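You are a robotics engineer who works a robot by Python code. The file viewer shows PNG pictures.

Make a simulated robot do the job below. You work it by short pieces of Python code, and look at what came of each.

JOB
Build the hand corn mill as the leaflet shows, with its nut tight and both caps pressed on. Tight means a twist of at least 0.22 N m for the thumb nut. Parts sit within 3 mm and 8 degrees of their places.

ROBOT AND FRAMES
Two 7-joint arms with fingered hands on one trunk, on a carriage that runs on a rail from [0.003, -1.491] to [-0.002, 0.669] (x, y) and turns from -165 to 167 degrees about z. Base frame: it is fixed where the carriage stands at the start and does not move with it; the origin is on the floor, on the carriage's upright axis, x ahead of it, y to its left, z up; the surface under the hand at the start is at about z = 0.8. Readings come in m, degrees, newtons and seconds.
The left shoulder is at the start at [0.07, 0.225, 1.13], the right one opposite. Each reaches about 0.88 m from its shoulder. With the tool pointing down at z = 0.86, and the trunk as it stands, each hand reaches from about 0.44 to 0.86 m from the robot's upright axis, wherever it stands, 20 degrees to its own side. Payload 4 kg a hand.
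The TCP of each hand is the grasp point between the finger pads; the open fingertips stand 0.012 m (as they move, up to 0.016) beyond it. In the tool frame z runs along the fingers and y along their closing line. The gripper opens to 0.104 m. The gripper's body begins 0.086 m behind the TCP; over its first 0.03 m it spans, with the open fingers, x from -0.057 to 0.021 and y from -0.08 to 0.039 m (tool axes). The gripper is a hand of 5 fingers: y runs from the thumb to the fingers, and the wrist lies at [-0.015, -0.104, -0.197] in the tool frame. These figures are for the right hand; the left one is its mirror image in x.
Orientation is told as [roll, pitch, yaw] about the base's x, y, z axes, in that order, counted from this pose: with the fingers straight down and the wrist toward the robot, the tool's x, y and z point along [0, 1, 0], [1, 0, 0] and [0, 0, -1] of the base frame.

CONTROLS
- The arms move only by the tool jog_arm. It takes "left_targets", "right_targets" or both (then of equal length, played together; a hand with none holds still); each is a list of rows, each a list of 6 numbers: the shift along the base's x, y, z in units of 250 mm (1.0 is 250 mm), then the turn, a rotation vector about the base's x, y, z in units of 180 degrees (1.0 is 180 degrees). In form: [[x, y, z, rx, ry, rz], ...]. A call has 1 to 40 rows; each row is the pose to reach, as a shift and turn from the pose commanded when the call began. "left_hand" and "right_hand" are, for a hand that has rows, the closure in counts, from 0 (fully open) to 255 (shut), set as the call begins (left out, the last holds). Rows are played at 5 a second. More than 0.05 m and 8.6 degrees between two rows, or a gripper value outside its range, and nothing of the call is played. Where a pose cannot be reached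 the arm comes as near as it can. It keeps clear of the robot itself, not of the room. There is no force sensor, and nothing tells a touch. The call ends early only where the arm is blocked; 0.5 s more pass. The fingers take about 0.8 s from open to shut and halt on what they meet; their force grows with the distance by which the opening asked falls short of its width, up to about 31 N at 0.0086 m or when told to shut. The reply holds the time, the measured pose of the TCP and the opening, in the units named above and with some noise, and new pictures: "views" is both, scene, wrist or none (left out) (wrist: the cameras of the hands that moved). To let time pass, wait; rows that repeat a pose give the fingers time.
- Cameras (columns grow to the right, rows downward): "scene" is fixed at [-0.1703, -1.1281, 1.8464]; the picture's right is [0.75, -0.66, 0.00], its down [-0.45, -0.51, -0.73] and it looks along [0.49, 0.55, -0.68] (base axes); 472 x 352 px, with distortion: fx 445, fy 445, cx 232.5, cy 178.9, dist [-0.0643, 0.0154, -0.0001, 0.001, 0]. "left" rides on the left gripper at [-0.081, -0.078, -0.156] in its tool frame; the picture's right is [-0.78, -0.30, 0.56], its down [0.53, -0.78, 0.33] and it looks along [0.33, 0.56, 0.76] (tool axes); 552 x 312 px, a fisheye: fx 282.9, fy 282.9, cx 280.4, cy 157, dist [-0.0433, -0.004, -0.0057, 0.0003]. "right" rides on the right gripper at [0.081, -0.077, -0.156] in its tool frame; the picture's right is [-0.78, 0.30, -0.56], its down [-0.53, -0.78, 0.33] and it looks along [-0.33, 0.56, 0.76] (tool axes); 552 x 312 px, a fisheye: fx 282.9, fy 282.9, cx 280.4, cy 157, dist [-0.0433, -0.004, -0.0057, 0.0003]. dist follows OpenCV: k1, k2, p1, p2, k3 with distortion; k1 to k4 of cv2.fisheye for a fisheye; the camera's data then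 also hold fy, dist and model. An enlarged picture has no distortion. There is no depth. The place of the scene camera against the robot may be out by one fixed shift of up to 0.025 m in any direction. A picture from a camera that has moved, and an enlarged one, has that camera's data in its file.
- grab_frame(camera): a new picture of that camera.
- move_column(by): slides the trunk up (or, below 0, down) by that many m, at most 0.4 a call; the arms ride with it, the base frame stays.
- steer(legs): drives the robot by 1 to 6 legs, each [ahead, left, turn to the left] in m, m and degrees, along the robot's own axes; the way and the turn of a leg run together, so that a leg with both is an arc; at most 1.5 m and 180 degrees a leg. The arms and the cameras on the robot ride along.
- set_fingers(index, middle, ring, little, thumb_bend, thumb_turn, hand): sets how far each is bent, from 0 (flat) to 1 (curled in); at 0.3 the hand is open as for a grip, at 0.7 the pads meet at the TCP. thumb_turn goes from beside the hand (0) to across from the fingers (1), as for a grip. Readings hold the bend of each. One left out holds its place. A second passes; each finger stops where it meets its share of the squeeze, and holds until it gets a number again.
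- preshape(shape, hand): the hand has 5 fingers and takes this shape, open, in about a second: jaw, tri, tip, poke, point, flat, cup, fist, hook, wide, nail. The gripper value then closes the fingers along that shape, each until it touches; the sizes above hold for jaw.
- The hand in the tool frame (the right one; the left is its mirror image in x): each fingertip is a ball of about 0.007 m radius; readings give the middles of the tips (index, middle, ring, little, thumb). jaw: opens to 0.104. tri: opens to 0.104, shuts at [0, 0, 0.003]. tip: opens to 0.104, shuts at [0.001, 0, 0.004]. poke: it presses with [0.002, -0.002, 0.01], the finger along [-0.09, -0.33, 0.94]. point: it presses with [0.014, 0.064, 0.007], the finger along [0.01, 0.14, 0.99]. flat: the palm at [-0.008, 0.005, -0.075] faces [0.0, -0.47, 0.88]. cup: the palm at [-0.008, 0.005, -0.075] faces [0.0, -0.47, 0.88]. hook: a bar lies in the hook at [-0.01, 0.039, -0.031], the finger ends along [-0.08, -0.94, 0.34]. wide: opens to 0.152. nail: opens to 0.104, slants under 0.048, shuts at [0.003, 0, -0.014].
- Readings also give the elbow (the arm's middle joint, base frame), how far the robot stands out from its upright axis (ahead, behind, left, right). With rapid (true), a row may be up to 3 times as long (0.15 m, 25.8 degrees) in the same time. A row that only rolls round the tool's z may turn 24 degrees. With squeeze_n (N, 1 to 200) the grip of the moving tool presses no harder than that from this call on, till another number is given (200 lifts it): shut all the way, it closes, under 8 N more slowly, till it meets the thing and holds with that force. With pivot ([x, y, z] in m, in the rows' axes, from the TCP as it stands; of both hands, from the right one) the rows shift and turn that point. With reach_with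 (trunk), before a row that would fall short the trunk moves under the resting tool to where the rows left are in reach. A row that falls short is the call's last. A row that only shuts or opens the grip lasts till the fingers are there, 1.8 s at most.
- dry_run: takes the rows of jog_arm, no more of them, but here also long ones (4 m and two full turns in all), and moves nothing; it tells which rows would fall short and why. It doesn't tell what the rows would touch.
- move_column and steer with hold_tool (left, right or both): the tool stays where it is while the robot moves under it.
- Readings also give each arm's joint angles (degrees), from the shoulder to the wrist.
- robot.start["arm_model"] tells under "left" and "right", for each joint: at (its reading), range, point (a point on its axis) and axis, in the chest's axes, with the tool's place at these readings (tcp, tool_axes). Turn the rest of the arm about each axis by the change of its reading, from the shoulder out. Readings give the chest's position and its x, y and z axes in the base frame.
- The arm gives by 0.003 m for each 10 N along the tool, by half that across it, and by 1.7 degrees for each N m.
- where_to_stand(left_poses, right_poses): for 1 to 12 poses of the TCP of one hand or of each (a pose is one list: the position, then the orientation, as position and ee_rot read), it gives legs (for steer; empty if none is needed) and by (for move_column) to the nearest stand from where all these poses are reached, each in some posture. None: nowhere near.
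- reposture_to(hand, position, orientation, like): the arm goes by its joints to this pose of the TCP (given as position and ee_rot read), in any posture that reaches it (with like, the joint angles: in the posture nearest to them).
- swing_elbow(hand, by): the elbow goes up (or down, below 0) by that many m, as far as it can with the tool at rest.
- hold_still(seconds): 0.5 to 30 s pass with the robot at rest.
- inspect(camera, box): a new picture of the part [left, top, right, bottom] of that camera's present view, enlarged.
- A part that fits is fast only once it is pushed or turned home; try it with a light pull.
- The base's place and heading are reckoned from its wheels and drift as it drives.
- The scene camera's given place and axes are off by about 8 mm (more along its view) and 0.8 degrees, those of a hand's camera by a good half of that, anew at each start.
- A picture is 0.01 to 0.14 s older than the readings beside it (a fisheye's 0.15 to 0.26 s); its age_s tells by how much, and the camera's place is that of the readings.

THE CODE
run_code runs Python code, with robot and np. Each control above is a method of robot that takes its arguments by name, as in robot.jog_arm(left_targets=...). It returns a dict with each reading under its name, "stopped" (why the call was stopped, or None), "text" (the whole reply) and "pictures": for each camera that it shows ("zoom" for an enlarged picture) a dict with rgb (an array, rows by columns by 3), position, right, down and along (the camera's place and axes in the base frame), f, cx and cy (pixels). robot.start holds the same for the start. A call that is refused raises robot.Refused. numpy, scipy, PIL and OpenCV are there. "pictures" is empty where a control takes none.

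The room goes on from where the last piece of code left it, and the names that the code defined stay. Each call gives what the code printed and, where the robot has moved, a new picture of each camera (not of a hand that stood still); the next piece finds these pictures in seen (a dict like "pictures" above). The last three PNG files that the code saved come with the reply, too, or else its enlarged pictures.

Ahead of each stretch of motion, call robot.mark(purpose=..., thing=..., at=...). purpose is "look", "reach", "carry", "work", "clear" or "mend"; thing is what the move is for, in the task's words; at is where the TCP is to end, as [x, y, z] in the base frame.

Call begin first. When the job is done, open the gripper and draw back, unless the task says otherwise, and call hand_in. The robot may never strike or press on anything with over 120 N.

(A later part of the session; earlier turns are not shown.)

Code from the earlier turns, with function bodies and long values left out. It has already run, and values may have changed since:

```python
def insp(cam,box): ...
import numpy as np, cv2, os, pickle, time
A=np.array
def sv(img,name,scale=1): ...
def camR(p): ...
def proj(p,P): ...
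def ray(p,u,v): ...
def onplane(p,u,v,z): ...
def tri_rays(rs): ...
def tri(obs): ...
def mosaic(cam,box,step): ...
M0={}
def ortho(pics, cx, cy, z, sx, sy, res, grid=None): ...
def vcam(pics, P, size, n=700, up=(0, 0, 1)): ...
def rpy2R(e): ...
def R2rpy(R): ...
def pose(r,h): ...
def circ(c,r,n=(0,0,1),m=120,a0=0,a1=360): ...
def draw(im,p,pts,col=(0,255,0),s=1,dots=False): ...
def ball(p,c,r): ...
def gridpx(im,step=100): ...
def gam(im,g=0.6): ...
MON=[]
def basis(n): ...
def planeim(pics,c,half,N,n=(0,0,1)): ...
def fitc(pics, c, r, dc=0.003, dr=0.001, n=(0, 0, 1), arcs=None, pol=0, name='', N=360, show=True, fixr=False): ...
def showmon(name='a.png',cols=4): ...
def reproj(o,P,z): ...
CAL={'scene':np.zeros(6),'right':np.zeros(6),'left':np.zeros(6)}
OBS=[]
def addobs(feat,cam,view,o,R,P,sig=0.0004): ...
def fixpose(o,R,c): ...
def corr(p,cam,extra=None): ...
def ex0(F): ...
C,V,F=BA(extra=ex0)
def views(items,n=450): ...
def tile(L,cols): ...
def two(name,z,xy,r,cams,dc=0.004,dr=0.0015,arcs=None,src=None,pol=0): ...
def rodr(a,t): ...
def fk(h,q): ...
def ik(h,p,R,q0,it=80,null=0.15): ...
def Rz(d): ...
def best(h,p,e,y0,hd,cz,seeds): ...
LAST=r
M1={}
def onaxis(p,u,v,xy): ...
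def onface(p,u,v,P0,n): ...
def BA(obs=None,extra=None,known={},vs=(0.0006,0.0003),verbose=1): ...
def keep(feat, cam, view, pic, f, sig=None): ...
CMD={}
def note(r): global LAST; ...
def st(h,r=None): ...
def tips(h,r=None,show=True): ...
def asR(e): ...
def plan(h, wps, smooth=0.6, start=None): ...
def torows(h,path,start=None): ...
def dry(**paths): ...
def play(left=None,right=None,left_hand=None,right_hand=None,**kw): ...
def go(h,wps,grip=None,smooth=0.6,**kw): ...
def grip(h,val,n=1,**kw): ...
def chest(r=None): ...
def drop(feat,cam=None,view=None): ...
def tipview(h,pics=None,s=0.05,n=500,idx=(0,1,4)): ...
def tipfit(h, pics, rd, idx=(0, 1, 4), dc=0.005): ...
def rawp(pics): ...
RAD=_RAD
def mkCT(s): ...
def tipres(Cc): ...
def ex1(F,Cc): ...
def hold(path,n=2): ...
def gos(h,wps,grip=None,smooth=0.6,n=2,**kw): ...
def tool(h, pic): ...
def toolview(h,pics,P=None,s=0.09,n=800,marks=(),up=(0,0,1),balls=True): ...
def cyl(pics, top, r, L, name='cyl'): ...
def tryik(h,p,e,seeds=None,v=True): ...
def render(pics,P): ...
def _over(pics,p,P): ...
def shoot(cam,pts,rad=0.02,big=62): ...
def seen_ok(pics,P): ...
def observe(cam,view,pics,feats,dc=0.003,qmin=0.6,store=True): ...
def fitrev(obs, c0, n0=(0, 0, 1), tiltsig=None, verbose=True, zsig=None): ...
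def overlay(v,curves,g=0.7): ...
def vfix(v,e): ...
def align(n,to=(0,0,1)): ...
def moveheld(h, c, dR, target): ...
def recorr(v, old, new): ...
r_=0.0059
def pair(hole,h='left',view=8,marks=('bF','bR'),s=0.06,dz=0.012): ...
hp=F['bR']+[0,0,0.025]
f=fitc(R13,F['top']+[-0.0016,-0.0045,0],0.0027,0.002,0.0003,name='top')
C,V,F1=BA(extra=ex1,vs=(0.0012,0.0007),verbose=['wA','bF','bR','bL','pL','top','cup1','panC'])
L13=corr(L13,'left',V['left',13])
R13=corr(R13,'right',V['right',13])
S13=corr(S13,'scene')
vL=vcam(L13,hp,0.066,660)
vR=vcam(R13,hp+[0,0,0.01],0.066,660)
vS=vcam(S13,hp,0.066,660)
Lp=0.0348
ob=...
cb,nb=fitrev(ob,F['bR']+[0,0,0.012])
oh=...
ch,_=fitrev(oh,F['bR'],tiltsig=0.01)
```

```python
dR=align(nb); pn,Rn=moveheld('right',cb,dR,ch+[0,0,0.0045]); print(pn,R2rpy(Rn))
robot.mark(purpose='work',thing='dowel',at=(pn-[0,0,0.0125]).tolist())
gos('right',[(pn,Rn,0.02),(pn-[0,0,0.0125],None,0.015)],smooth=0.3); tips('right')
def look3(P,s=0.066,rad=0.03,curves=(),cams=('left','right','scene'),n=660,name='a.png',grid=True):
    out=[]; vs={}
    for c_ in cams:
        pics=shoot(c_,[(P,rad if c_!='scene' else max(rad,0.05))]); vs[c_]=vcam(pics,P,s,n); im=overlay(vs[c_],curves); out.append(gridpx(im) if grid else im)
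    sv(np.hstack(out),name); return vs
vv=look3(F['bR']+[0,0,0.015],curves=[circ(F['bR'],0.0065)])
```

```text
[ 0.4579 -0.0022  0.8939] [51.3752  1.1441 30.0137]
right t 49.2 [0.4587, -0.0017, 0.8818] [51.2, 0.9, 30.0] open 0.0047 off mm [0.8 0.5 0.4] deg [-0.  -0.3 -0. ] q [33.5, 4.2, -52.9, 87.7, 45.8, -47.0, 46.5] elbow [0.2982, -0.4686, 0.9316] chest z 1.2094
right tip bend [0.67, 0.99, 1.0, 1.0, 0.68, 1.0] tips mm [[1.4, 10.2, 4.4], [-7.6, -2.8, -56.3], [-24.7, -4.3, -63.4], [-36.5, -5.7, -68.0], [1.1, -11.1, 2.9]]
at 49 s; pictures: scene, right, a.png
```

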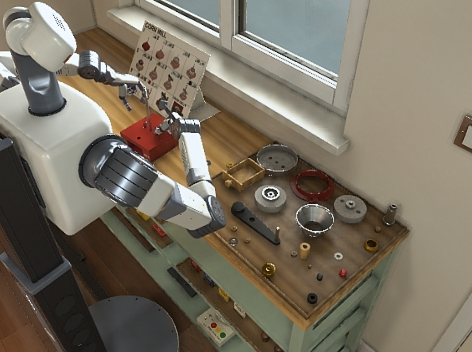

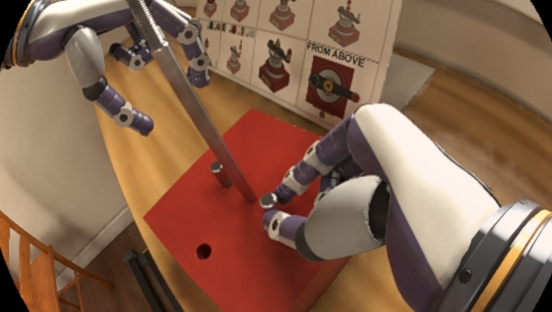

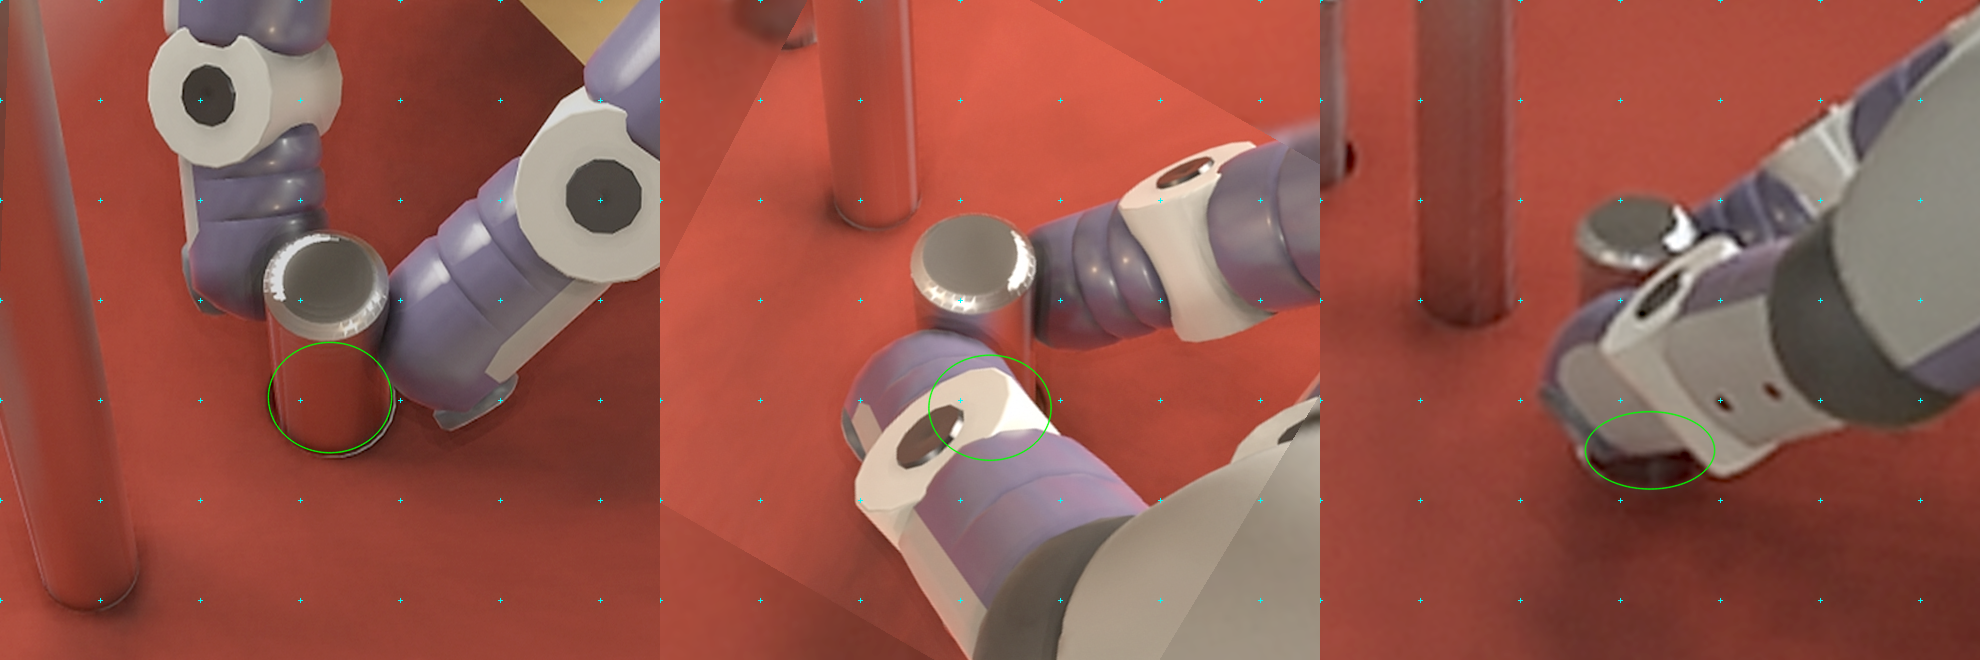

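```python
p0=CMD['right'][0]
go('right',[(p0-[0,0,0.004],None,0.015)],smooth=0.2)
tgt=A([0.42,-0.56,1.0]); robot.mark(purpose='clear',thing='dowel',at=tgt.tolist())
p0=CMD['right'][0]
path=[CMD['right']]*2+hold(plan('right',[(p0+[0.008,-0.02,0.025],None,0.08),([0.46,-0.15,0.97],None,0.2),(tgt,[50,0,22],0.24)]),3)
if dry(right=path): play(right=path,right_hand=150)
L14=shoot('left',[(F['bR']+[0,0,0.012],0.022)]); S14=shoot('scene',[(A([0.45,0.02,0.89]),0.06),(A([0.37,0.025,0.83]),0.06),(A([0.57,-0.33,0.83]),0.08)])
R14=shoot('right',[(A([0.37,0.025,0.83]),0.06),(A([0.57,-0.33,0.83]),0.08),(F['cup1'],0.015),(F['cup2'],0.015),(F['wA'],0.02),(F['panC'],0.04),(F['bF'],0.015),(F['pL'],0.015),(F['top'],0.01)])
_=observe('right',14,R14,['cup1','cup2','wA','panC','panL','panR','bF','pL','top'],0.003); showmon('c.png',5)
F['pR']=F['bR']+[0,0,0.0242]
sv(np.hstack([cyl(L14,F['pR'],0.0059,0.0257),cyl(S14,F['pR'],0.0059,0.0257)]),'a.png')
```

```text
right t 50.1 [0.4577, -0.0033, 0.8784] [51.2, 0.8, 30.0] open 0.0047 off mm [-0.2 -1.1  1. ] deg [ 0.  -0.4 -0. ] q [33.2, 4.3, -53.0, 87.5, 45.9, -46.6, 46.2] elbow [0.2979, -0.47, 0.9313] chest z 1.2094
dry right 23 every row is in reach
right t 56.2 [0.421, -0.5608, 0.9992] [50.1, -0.1, 21.8] open 0.0433 off mm [ 1.  -0.8 -0.8] deg [ 0.1 -0.1 -0.2] q [-32.1, 59.9, 36.9, 113.3, 117.2, -67.5, 1.6] elbow [0.0714, -0.7952, 1.0649] chest z 1.2092
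right 14 {'cup1': (2.8, -1.8, 0.93), 'cup2': (2.3, -1.8, 0.95), 'wA': (3.1, -3.1, 0.3), 'panC': (1.8, -3.1, 0.3), 'panL': (2.5, -3.0, 0.37), 'panR': (0.8, -3.0, 0.33), 'bF': (2.9, -2.0, 0.38), 'pL': (3.0, -3.0, 0.32), 'top': (3.0, -3.1, 0.42)}
at 56 s; pictures: scene, right, c.png, a.png
```

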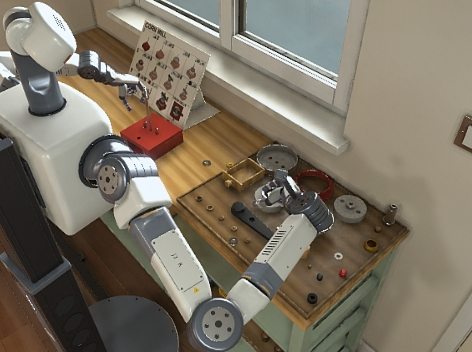

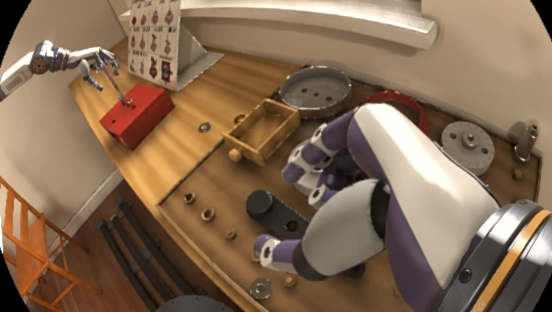

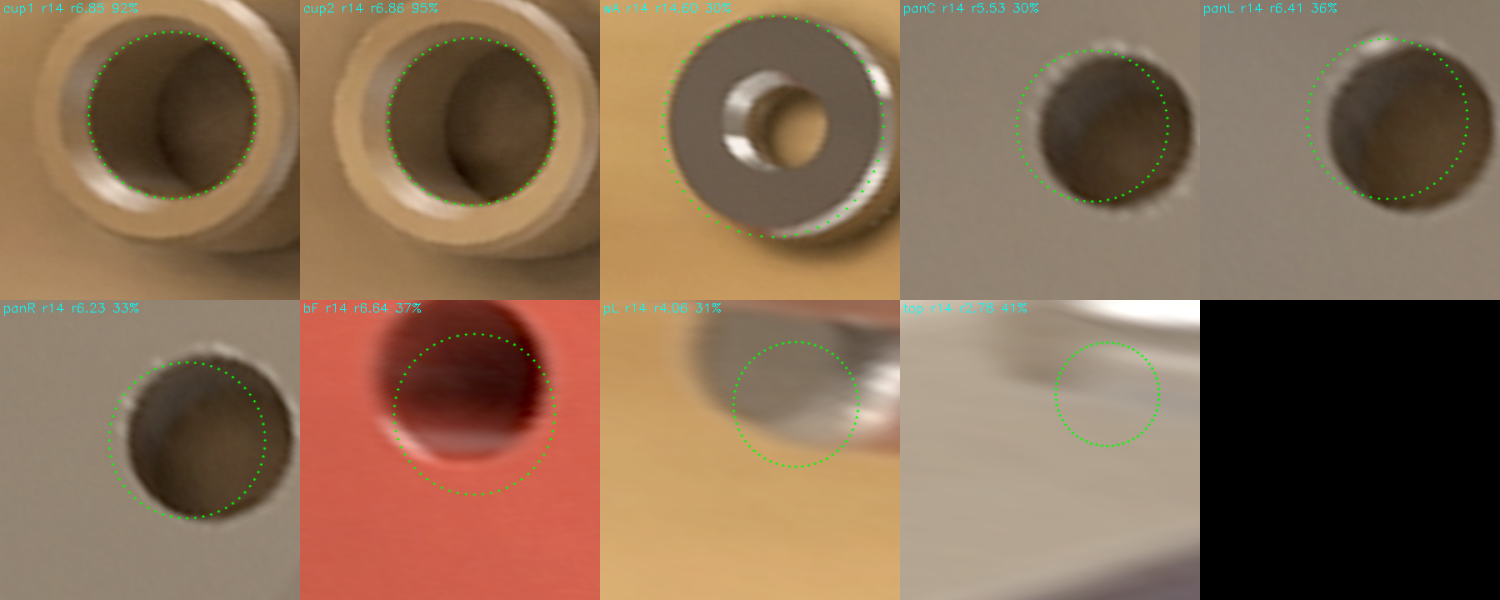

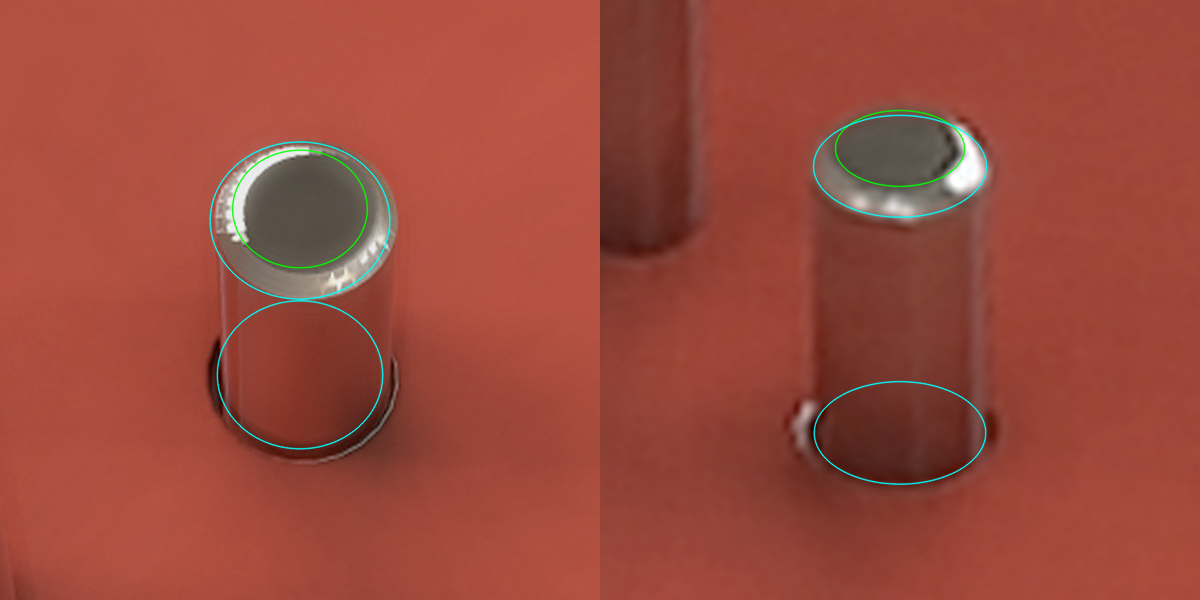

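```python
OBS[:]=[o for o in OBS if o[2]!=14]
M0c={k:corr(v,k,V.get((k,0))) for k,v in M0.items()}
dc_=A([0.565,-0.327,0.83])
vd={'scene':vcam(corr(S14,'scene'),dc_,0.17,950),'right':vcam(M0c['right'],dc_,0.17,950),'left':vcam(M0c['left'],dc_,0.17,950,up=(1,0,0))}
sv(np.hstack([gridpx(gam(vd[k]['rgb'],0.7)) for k in ('scene','right')]),'a.png')
vsl=vcam(S14,[0.372,0.025,0.835],0.15,950)
sv(np.hstack([gridpx(gam(vd['left']['rgb'],0.6)),gridpx(gam(vsl['rgb'],0.6))]),'b.png')
```

```text
at 56 s; pictures: a.png, b.png
```

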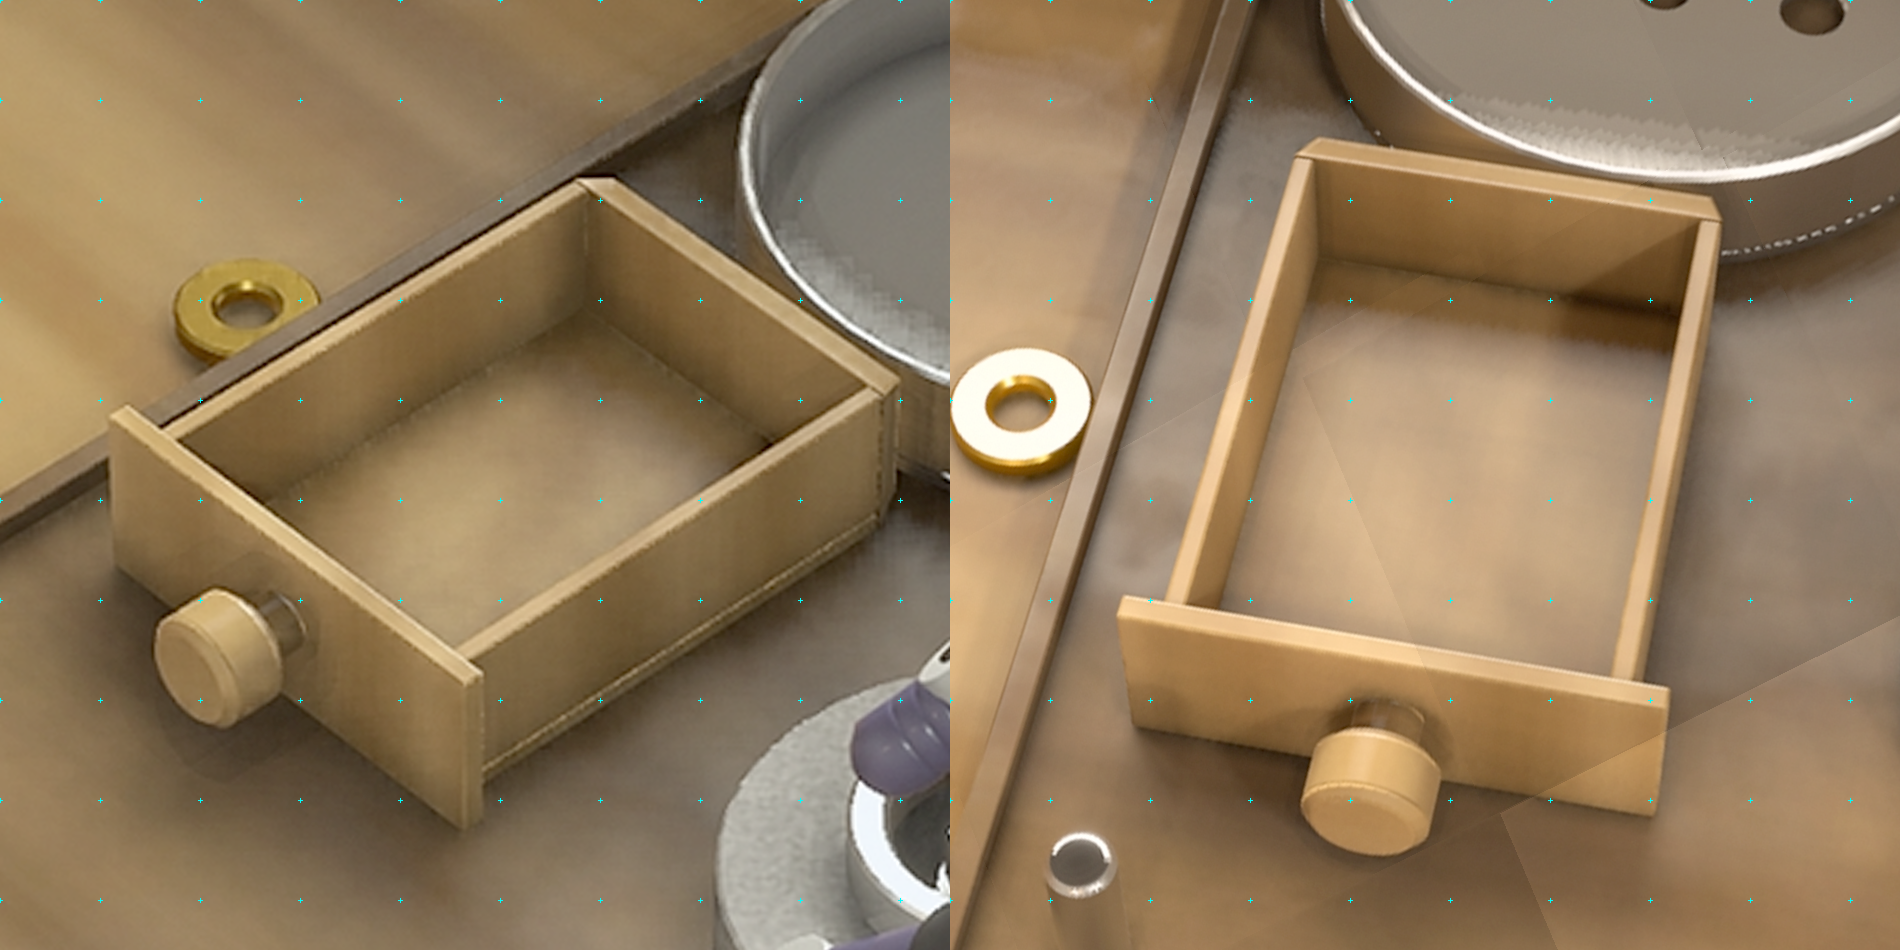

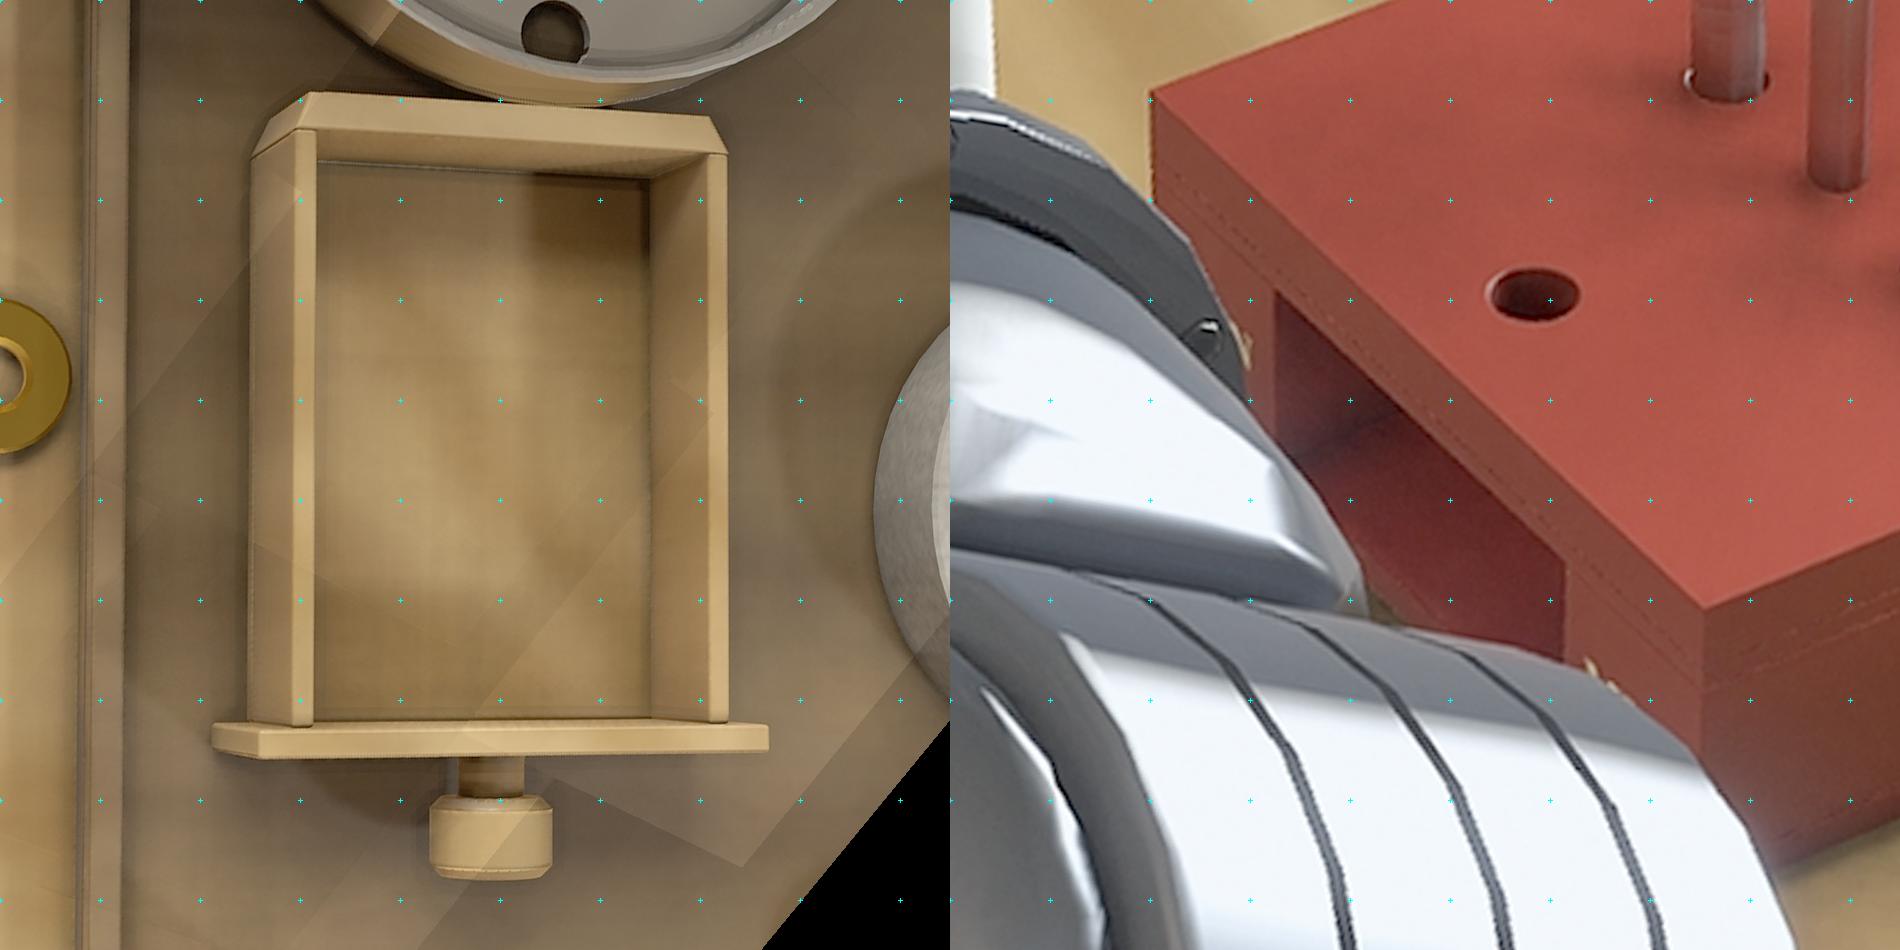

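```python
vs3=[vd['scene'],vd['right'],vd['left']]
pk={'rl':[(578,182),(346,157),(293,129)],'rr':[(884,394),(772,221),(728,156)],'rle':[(613,178),(368,139),(310,93)],'fl':[(110,416),(167,614),(259,758)],'fr':[(468,683),(717,710),(769,751)],'fbr':[(465,832),(705,816),None],'jr':[None,(690,684),(728,723)],'jl':[None,(216,602),(291,727)],'knob':[(189,672),(417,818),None]}
DP={}
for k,L in pk.items():
    P,e=tri([(v_,*q) for v_,q in zip(vs3,L) if q]); DP[k]=P; print(k,P.round(4),[float(x) for x in e])
S1=corr(M1['scene'],'scene'); vs1=vcam(S1,[0.372,0.025,0.835],0.17,950); vr0=vcam(M0c['right'],[0.372,0.025,0.835],0.17,950)
sv(np.hstack([gridpx(gam(vs1['rgb'],0.6)),gridpx(gam(vr0['rgb'],0.6))]),'a.png')
```

```text
rl [ 0.6238 -0.2906  0.8416] [0.57, 0.17, 0.54]
rr [ 0.623  -0.3713  0.8428] [0.53, 0.19, 0.41]
rle [ 0.63   -0.2936  0.8407] [0.5, 0.39, 0.13]
fl [ 0.5161 -0.284   0.8454] [0.38, 0.04, 0.39]
fr [ 0.516  -0.3775  0.8454] [0.75, 0.35, 0.46]
fbr [ 0.5158 -0.3777  0.81  ] [0.24, 0.24]
jr [ 0.5211 -0.3716  0.8421] [0.91, 0.91]
jl [ 0.5212 -0.2905  0.843 ] [0.63, 0.63]
knob [ 0.4937 -0.3313  0.8308] [0.33, 0.33]
at 56 s; pictures: a.png
```

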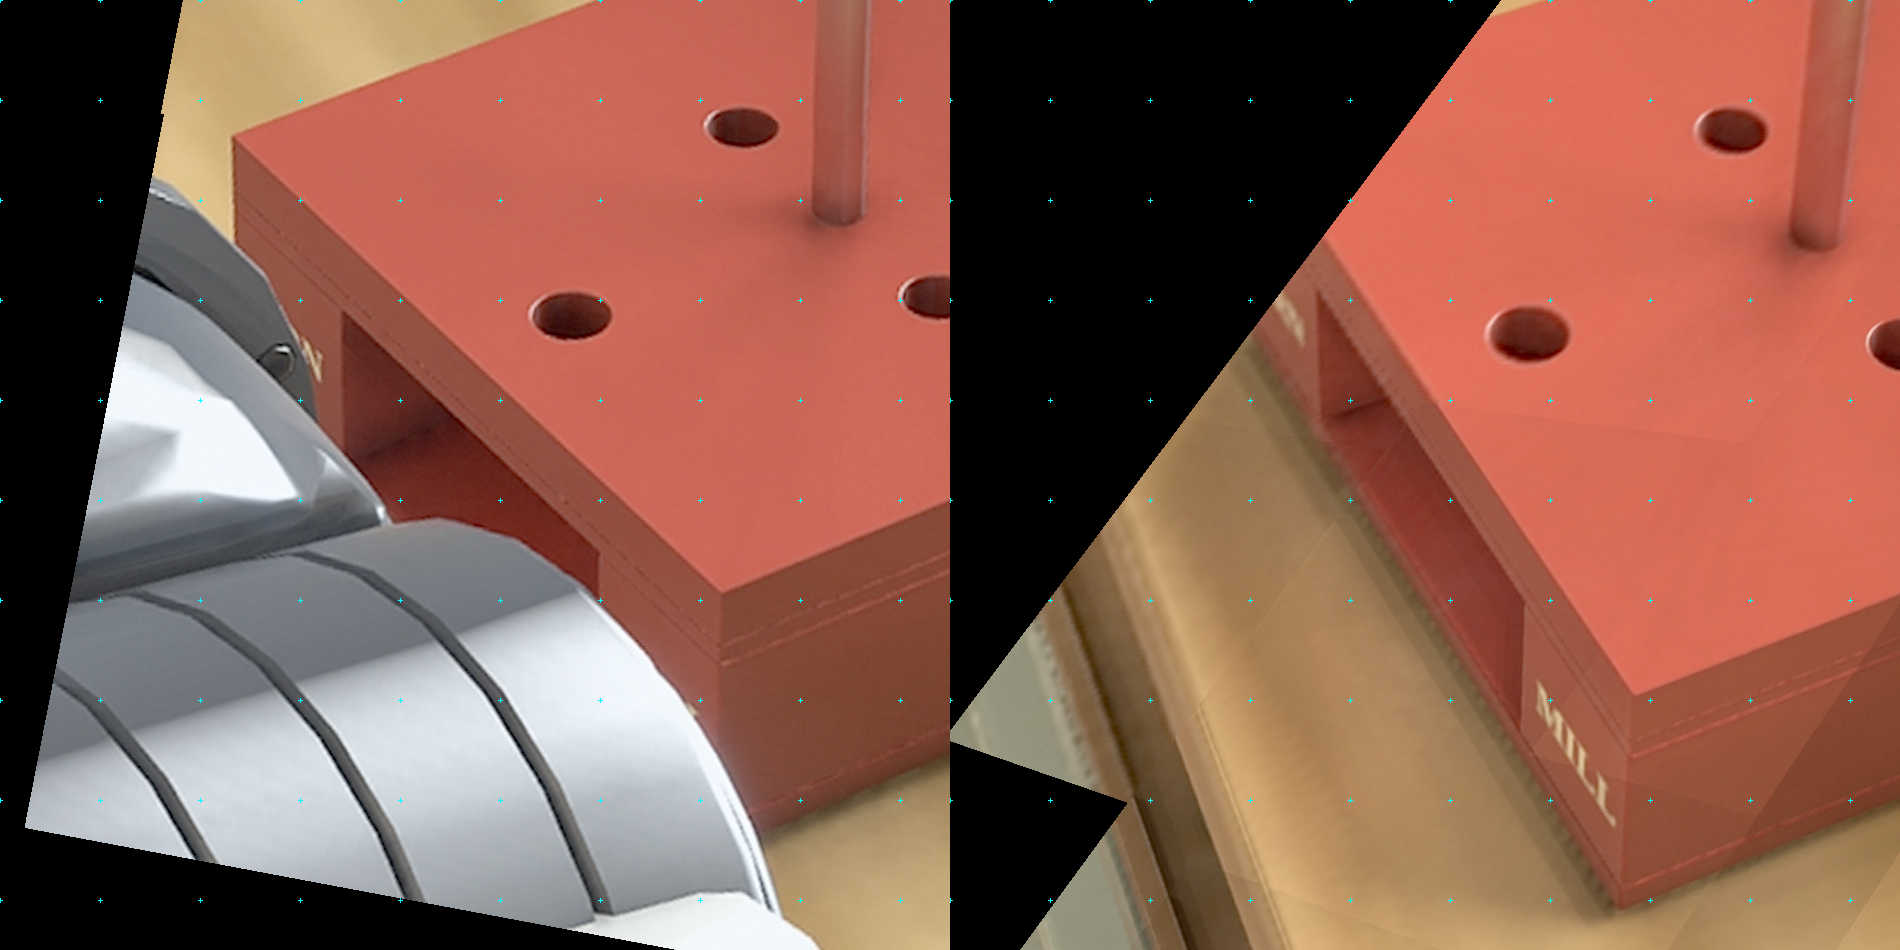

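```python
BC=(F['bL']+F['bR'])/2; BC[2]=F['bR'][2]; BY=7.5; RB=Rz(BY)
def loc(P): return RB.T@(A(P)-BC)
def glob(P): return BC+RB@A(P,float)
print(loc(onplane(vs1,232,135,BC[2])),loc(onplane(vs1,722,592,BC[2])),loc(onplane(vr0,684,695,BC[2])))
for v_,pts in ((vs1,[(342,311),(599,551),(343,457)]),(vr0,[(368,289),(575,604),(572,733),(373,421),(669,908)])):
    print([ (loc(onface(v_,*q,glob([-0.08,0,0]),RB[:,0]))*1000).round(1).tolist() for q in pts])
Rg=rpy2R([15,0,-90]); print(Rg)
pg=A([0.553,-0.331,0.834])
Rp=Rz(BY)@Rg
p1=glob([-0.08-0.012-0.077,0,0]); p1[2]=0.8365; p2=p1+RB[:,0]*0.06; print(p1,p2)
pa=plan('left',[([0.45,0.10,1.085],None,0.2),([0.49,-0.10,1.085],[0,0,-40],0.24),(pg+[0,0,0.10],Rg,0.24),(pg,Rg,0.1)])
pb=plan('left',[(pg+[-0.005,0,0.07],None,0.12),([0.33,-0.17,0.90],Rp,0.2),([0.275,-0.02,0.87],None,0.2),(p1,None,0.1),(p2,None,0.05)],start=(pg,Rg))
dry(left=pa); dry(left=pa+pb); print(len(pa),len(pb))
c,Rc=chest()
for q in (pg,A([0.33,-0.17,0.90]),p1,p2): tryik('left',q,Rp)
```

```text
[-0.0799  0.0795  0.    ] [-0.0796 -0.0799  0.    ] [-0.0801 -0.0803  0.    ]
[[-80.0, 41.8, -16.4], [-80.0, -42.6, -15.7], [-80.0, 42.0, -50.1]]
[[-80.0, 41.4, -16.5], [-80.0, -42.5, -17.4], [-80.0, -42.9, -51.8], [-80.0, 40.9, -51.2], [-80.0, -79.9, -58.1]]
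[[ 0.9659  0.      0.2588]
 [ 0.     -1.      0.    ]
 [ 0.2588  0.     -0.9659]]
[0.282  0.0127 0.8365] [0.3414 0.0206 0.8365]
dry left 25 every row is in reach
dry left 40 every row is in reach
25 26
left [ 0.553 -0.331  0.834] [ 15.   0. -82.] err 0.000 margin 33 [ 61.  10. -81.  80.  64. -49. -28.] wrist [ 0.5  -0.23  1.03] elbow [0.33 0.04 1.05]
left [ 0.33 -0.17  0.9 ] [ 15.   0. -82.] err 0.000 margin 5 [ 52.  52. -77. 139.  52. -57.  -9.] wrist [ 0.28 -0.07  1.09] elbow [0.19 0.23 1.07]
left [0.282 0.013 0.836] [ 15.   0. -82.] err 0.000 margin 12 [ 33.  87. -73. 132.  85. -28. -62.] wrist [0.23 0.11 1.03] elbow [0.02 0.3  1.18]
left [0.341 0.021 0.836] [ 15.   0. -82.] err 0.000 margin 20 [ 38.  79. -69. 124.  91. -36. -65.] wrist [0.29 0.12 1.03] elbow [0.05 0.29 1.15]
at 56 s; pictures: scene
```

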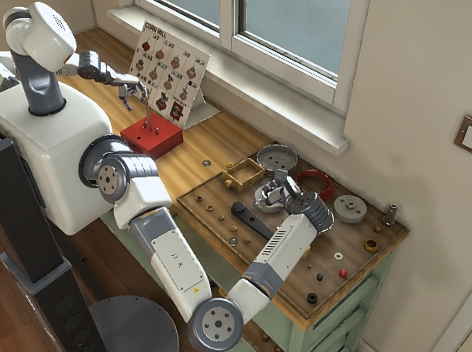

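```python
robot.mark(purpose='reach',thing='drawer',at=pg.tolist())
play(left=hold(pa,3),left_hand=0); tips('left')
L15=shoot('left',[(A([0.55,-0.331,0.835]),0.075),(F['cup1'],0.015),(F['cup2'],0.015),(F['runtop'],0.055)])
_=observe('left',15,L15,['cup1','cup2','runtop','runneck'],0.004); showmon('b.png')
box=A([DP[k] for k in ('jl','rl','rr','jr','jl')])
sv(toolview('left',L15,s=0.17,marks=[box,A([DP['fl'],DP['fr']])]),'a.png')
```

```text
left t 61.8 [0.5519, -0.3305, 0.8339] [14.9, -0.1, -89.6] open 0.0958 off mm [-1.1  0.5 -0.1] deg [-0.1  0.1  0.4] q [58.5, 8.6, -75.8, 76.7, 69.4, -52.6, -42.5] elbow [0.3236, 0.0302, 1.0351] chest z 1.2092
left tri bend [0.31, 0.3, 0.95, 0.96, 0.34, 0.97] tips mm [[-9.3, 58.1, 2.1], [8.6, 59.2, 3.7], [25.8, -7.1, -54.6], [35.4, -9.5, -62.0], [0.0, -58.5, 2.1]]
left 15 {'cup1': (0.5, 1.5, 1.0), 'cup2': (0.4, 1.5, 1.0), 'runtop': (0.7, 1.5, 0.56), 'runneck': (0.5, 1.6, 0.61)}
at 65 s; pictures: scene, left, b.png, a.png
```

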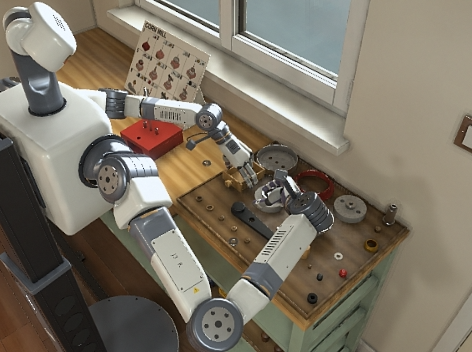

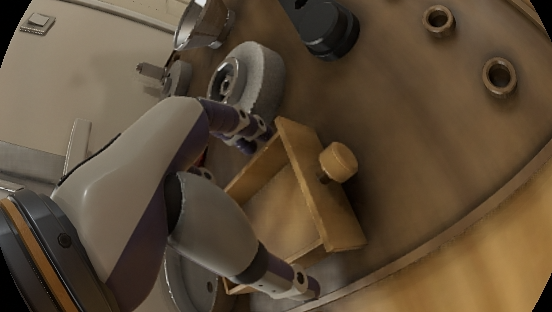

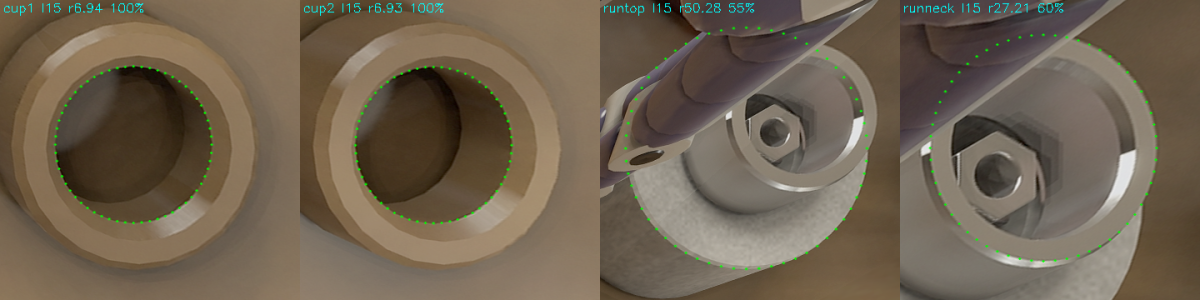

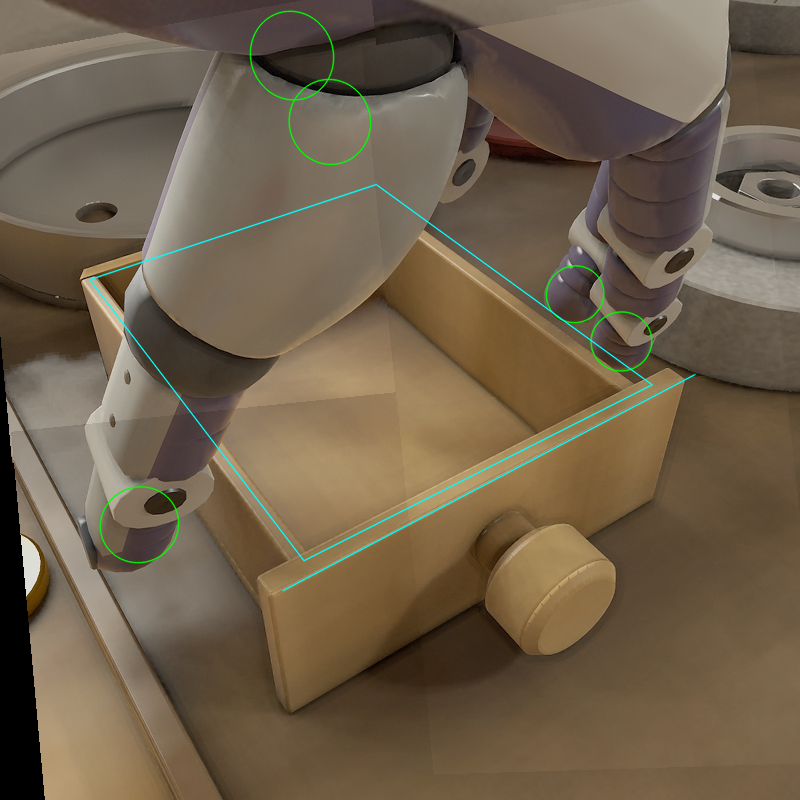

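```python
grip('left',255,n=2,squeeze_n=16)
L16=shoot('left',[(A([0.55,-0.331,0.835]),0.075),(F['cup1'],0.015),(F['cup2'],0.015)]); R16=shoot('right',[(A([0.565,-0.331,0.835]),0.08),(F['cup1'],0.015),(F['cup2'],0.015),(F['wA'],0.02),(F['panC'],0.04),(F['bF'],0.015),(F['pL'],0.015),(F['top'],0.01)])
_=observe('left',16,L16,['cup1','cup2'],0.004);_=observe('right',16,R16,['cup1','cup2','wA','panC','panL','panR','bF','pL'],0.006); showmon('b.png',5)
v=vcam(R16,[0.565,-0.331,0.835],0.17,800)
sv(np.hstack([toolview('left',L16,s=0.17,marks=[box,A([DP['fl'],DP['fr']])]),overlay(v,[box,A([DP['fl'],DP['fr'],DP['fbr']])])]),'a.png')
```

```text
left t 68.5 [0.5541, -0.3315, 0.8336] [14.9, -0.1, -89.6] open 0.088 off mm [ 1.1 -0.5 -0.4] deg [-0.1  0.1  0.4] q [58.4, 8.6, -75.8, 76.6, 69.4, -52.5, -42.5] elbow [0.3238, 0.0297, 1.0337] chest z 1.2092
left tri bend [0.36, 0.42, 0.95, 0.96, 0.33, 0.98] tips mm [[-8.9, 51.1, 3.8], [8.9, 42.9, 4.5], [25.8, -7.1, -54.6], [35.4, -9.5, -62.0], [-0.1, -56.1, 2.6]]
left 16 {'cup1': (1.5, 1.2, 1.0), 'cup2': (1.4, 1.3, 1.0)}
right 16 {'cup1': (0.5, -1.7, 1.0), 'cup2': (0.4, -1.7, 0.98), 'wA': (0.3, -2.0, 0.92), 'panC': (-0.7, -2.3, 0.79), 'panL': (-0.6, -2.3, 0.88), 'panR': (-0.8, -2.2, 0.93), 'bF': (1.2, -0.5, 0.58), 'pL': (0.5, 0.2, 0.35)}
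at 69 s; pictures: scene, left, b.png, a.png
```

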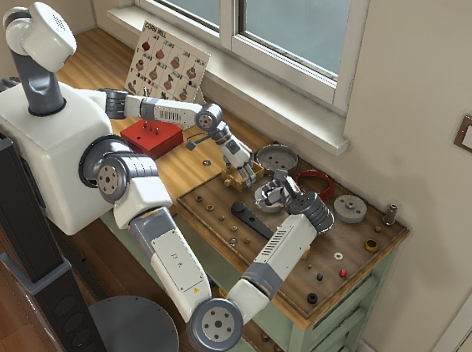

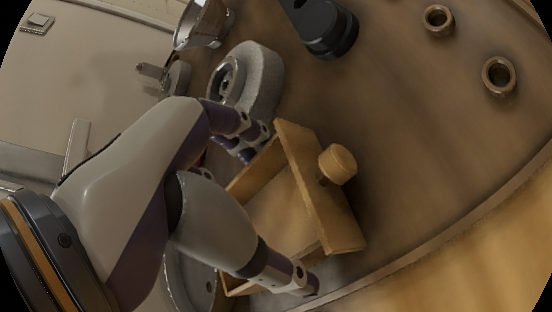

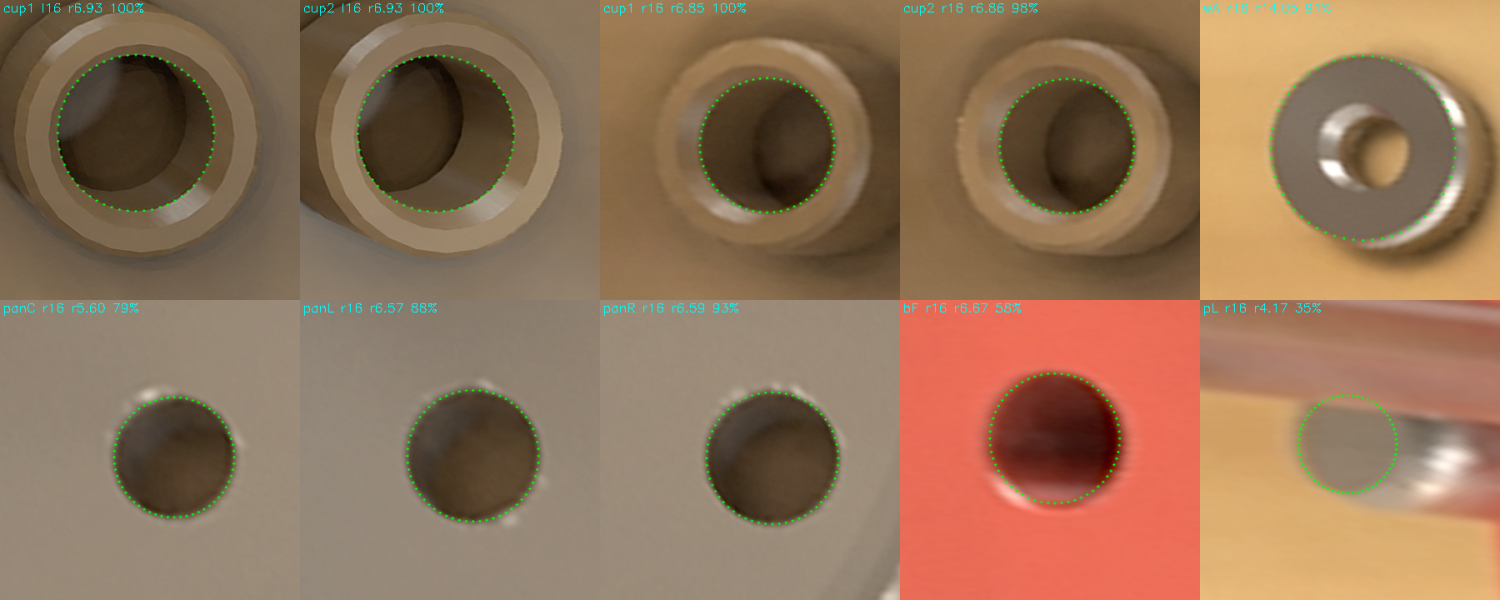

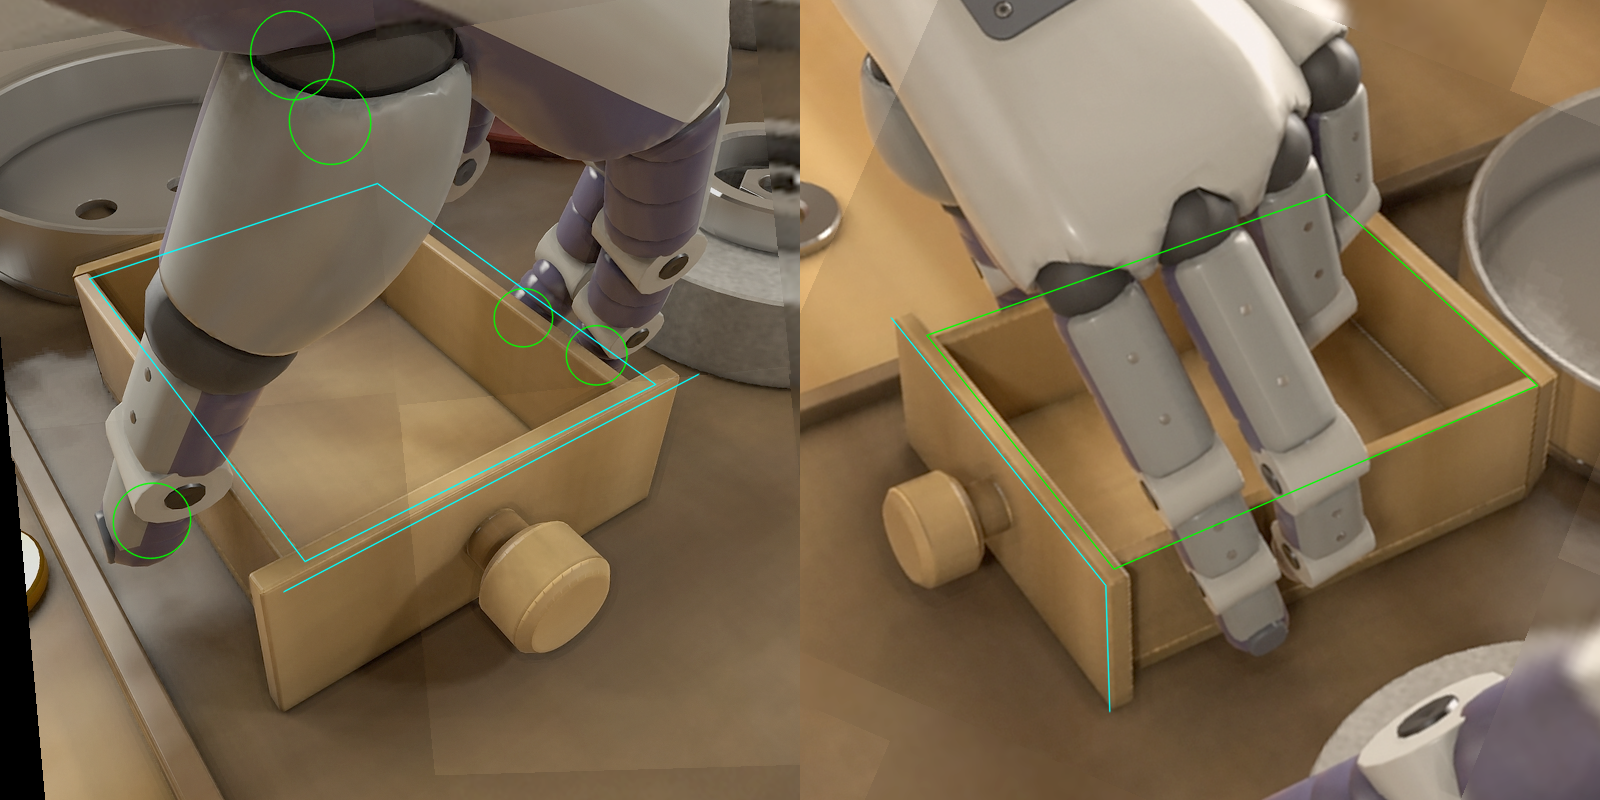

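```python
p,R=tool('left',L16[0]); T=p+tips('left',show=False)@R.T; print(T)
a=shoot('left',[(T[4]+[0,0,0.01],0.025),(T[0]+[0,0,0.01],0.025)]); s=shoot('scene',[(p,0.07)])
sv(np.hstack([overlay(vcam(a,T[4]+[0,0,0.01],0.06,650),[box]),overlay(vcam(a,T[0]+[0,0,0.01],0.06,650),[box]),overlay(vcam(s,p+[0,0,0.02],0.15,650),[box])]),'a.png')
print(LAST['text'])
```

```text
[[ 0.547  -0.3829  0.8276]
 [ 0.5643 -0.3746  0.8315]
 [ 0.5651 -0.3245  0.8929]
 [ 0.5724 -0.3221  0.9026]
 [ 0.5546 -0.2757  0.8309]]
time: 68.5
left_position: [0.5541, -0.3315, 0.8336]
left_ee_rot: [14.9, -0.1, -89.6]
left_opening: 0.088
left_shape: tri
left_bend: [0.36, 0.42, 0.95, 0.96, 0.33, 0.98]
left_fingertips: [[-0.0089, 0.0511, 0.0038], [0.0089, 0.0429, 0.0045], [0.0258, -0.0071, -0.0546], [0.0354, -0.0095, -0.062], [-0.0001, -0.0561, 0.0026]]
left_joint angles: [58.4, 8.6, -75.8, 76.6, 69.4, -52.5, -42.5]
left_elbow: [0.3238, 0.0297, 1.0337]
right_position: [0.4209, -0.5607, 0.9992]
right_ee_rot: [50.1, -0.1, 21.7]
right_opening: 0.0433
right_shape: tip
right_bend: [0.53, 0.93, 0.95, 0.96, 0.54, 1.0]
right_fingertips: [[0.0001, 0.0291, 0.0041], [-0.0071, -0.0035, -0.0474], [-0.0247, -0.0069, -0.0545], [-0.0362, -0.0076, -0.0615], [0.0003, -0.0294, 0.0029]]
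right_joint angles: [-32.1, 59.8, 36.9, 113.4, 117.2, -67.4, 1.6]
right_elbow: [0.072, -0.7917, 1.062]
left joints allow a turn about the tool's z of: [70.0, -100.0]
trunk travel left (down, up): [-0.703, 0.237]
robot x, y, heading: [0.0032, -0.2709, 7.7]
stands out: [0.58, 0.317, 1.17, 1.441]
chest position: [0.0014, -0.2745, 1.2092]
chest axes: [[0.9908, 0.1357, 0.0], [-0.1357, 0.9908, 0.0001], [0.0, -0.0001, 1.0]]
at 69 s; pictures: a.png
```

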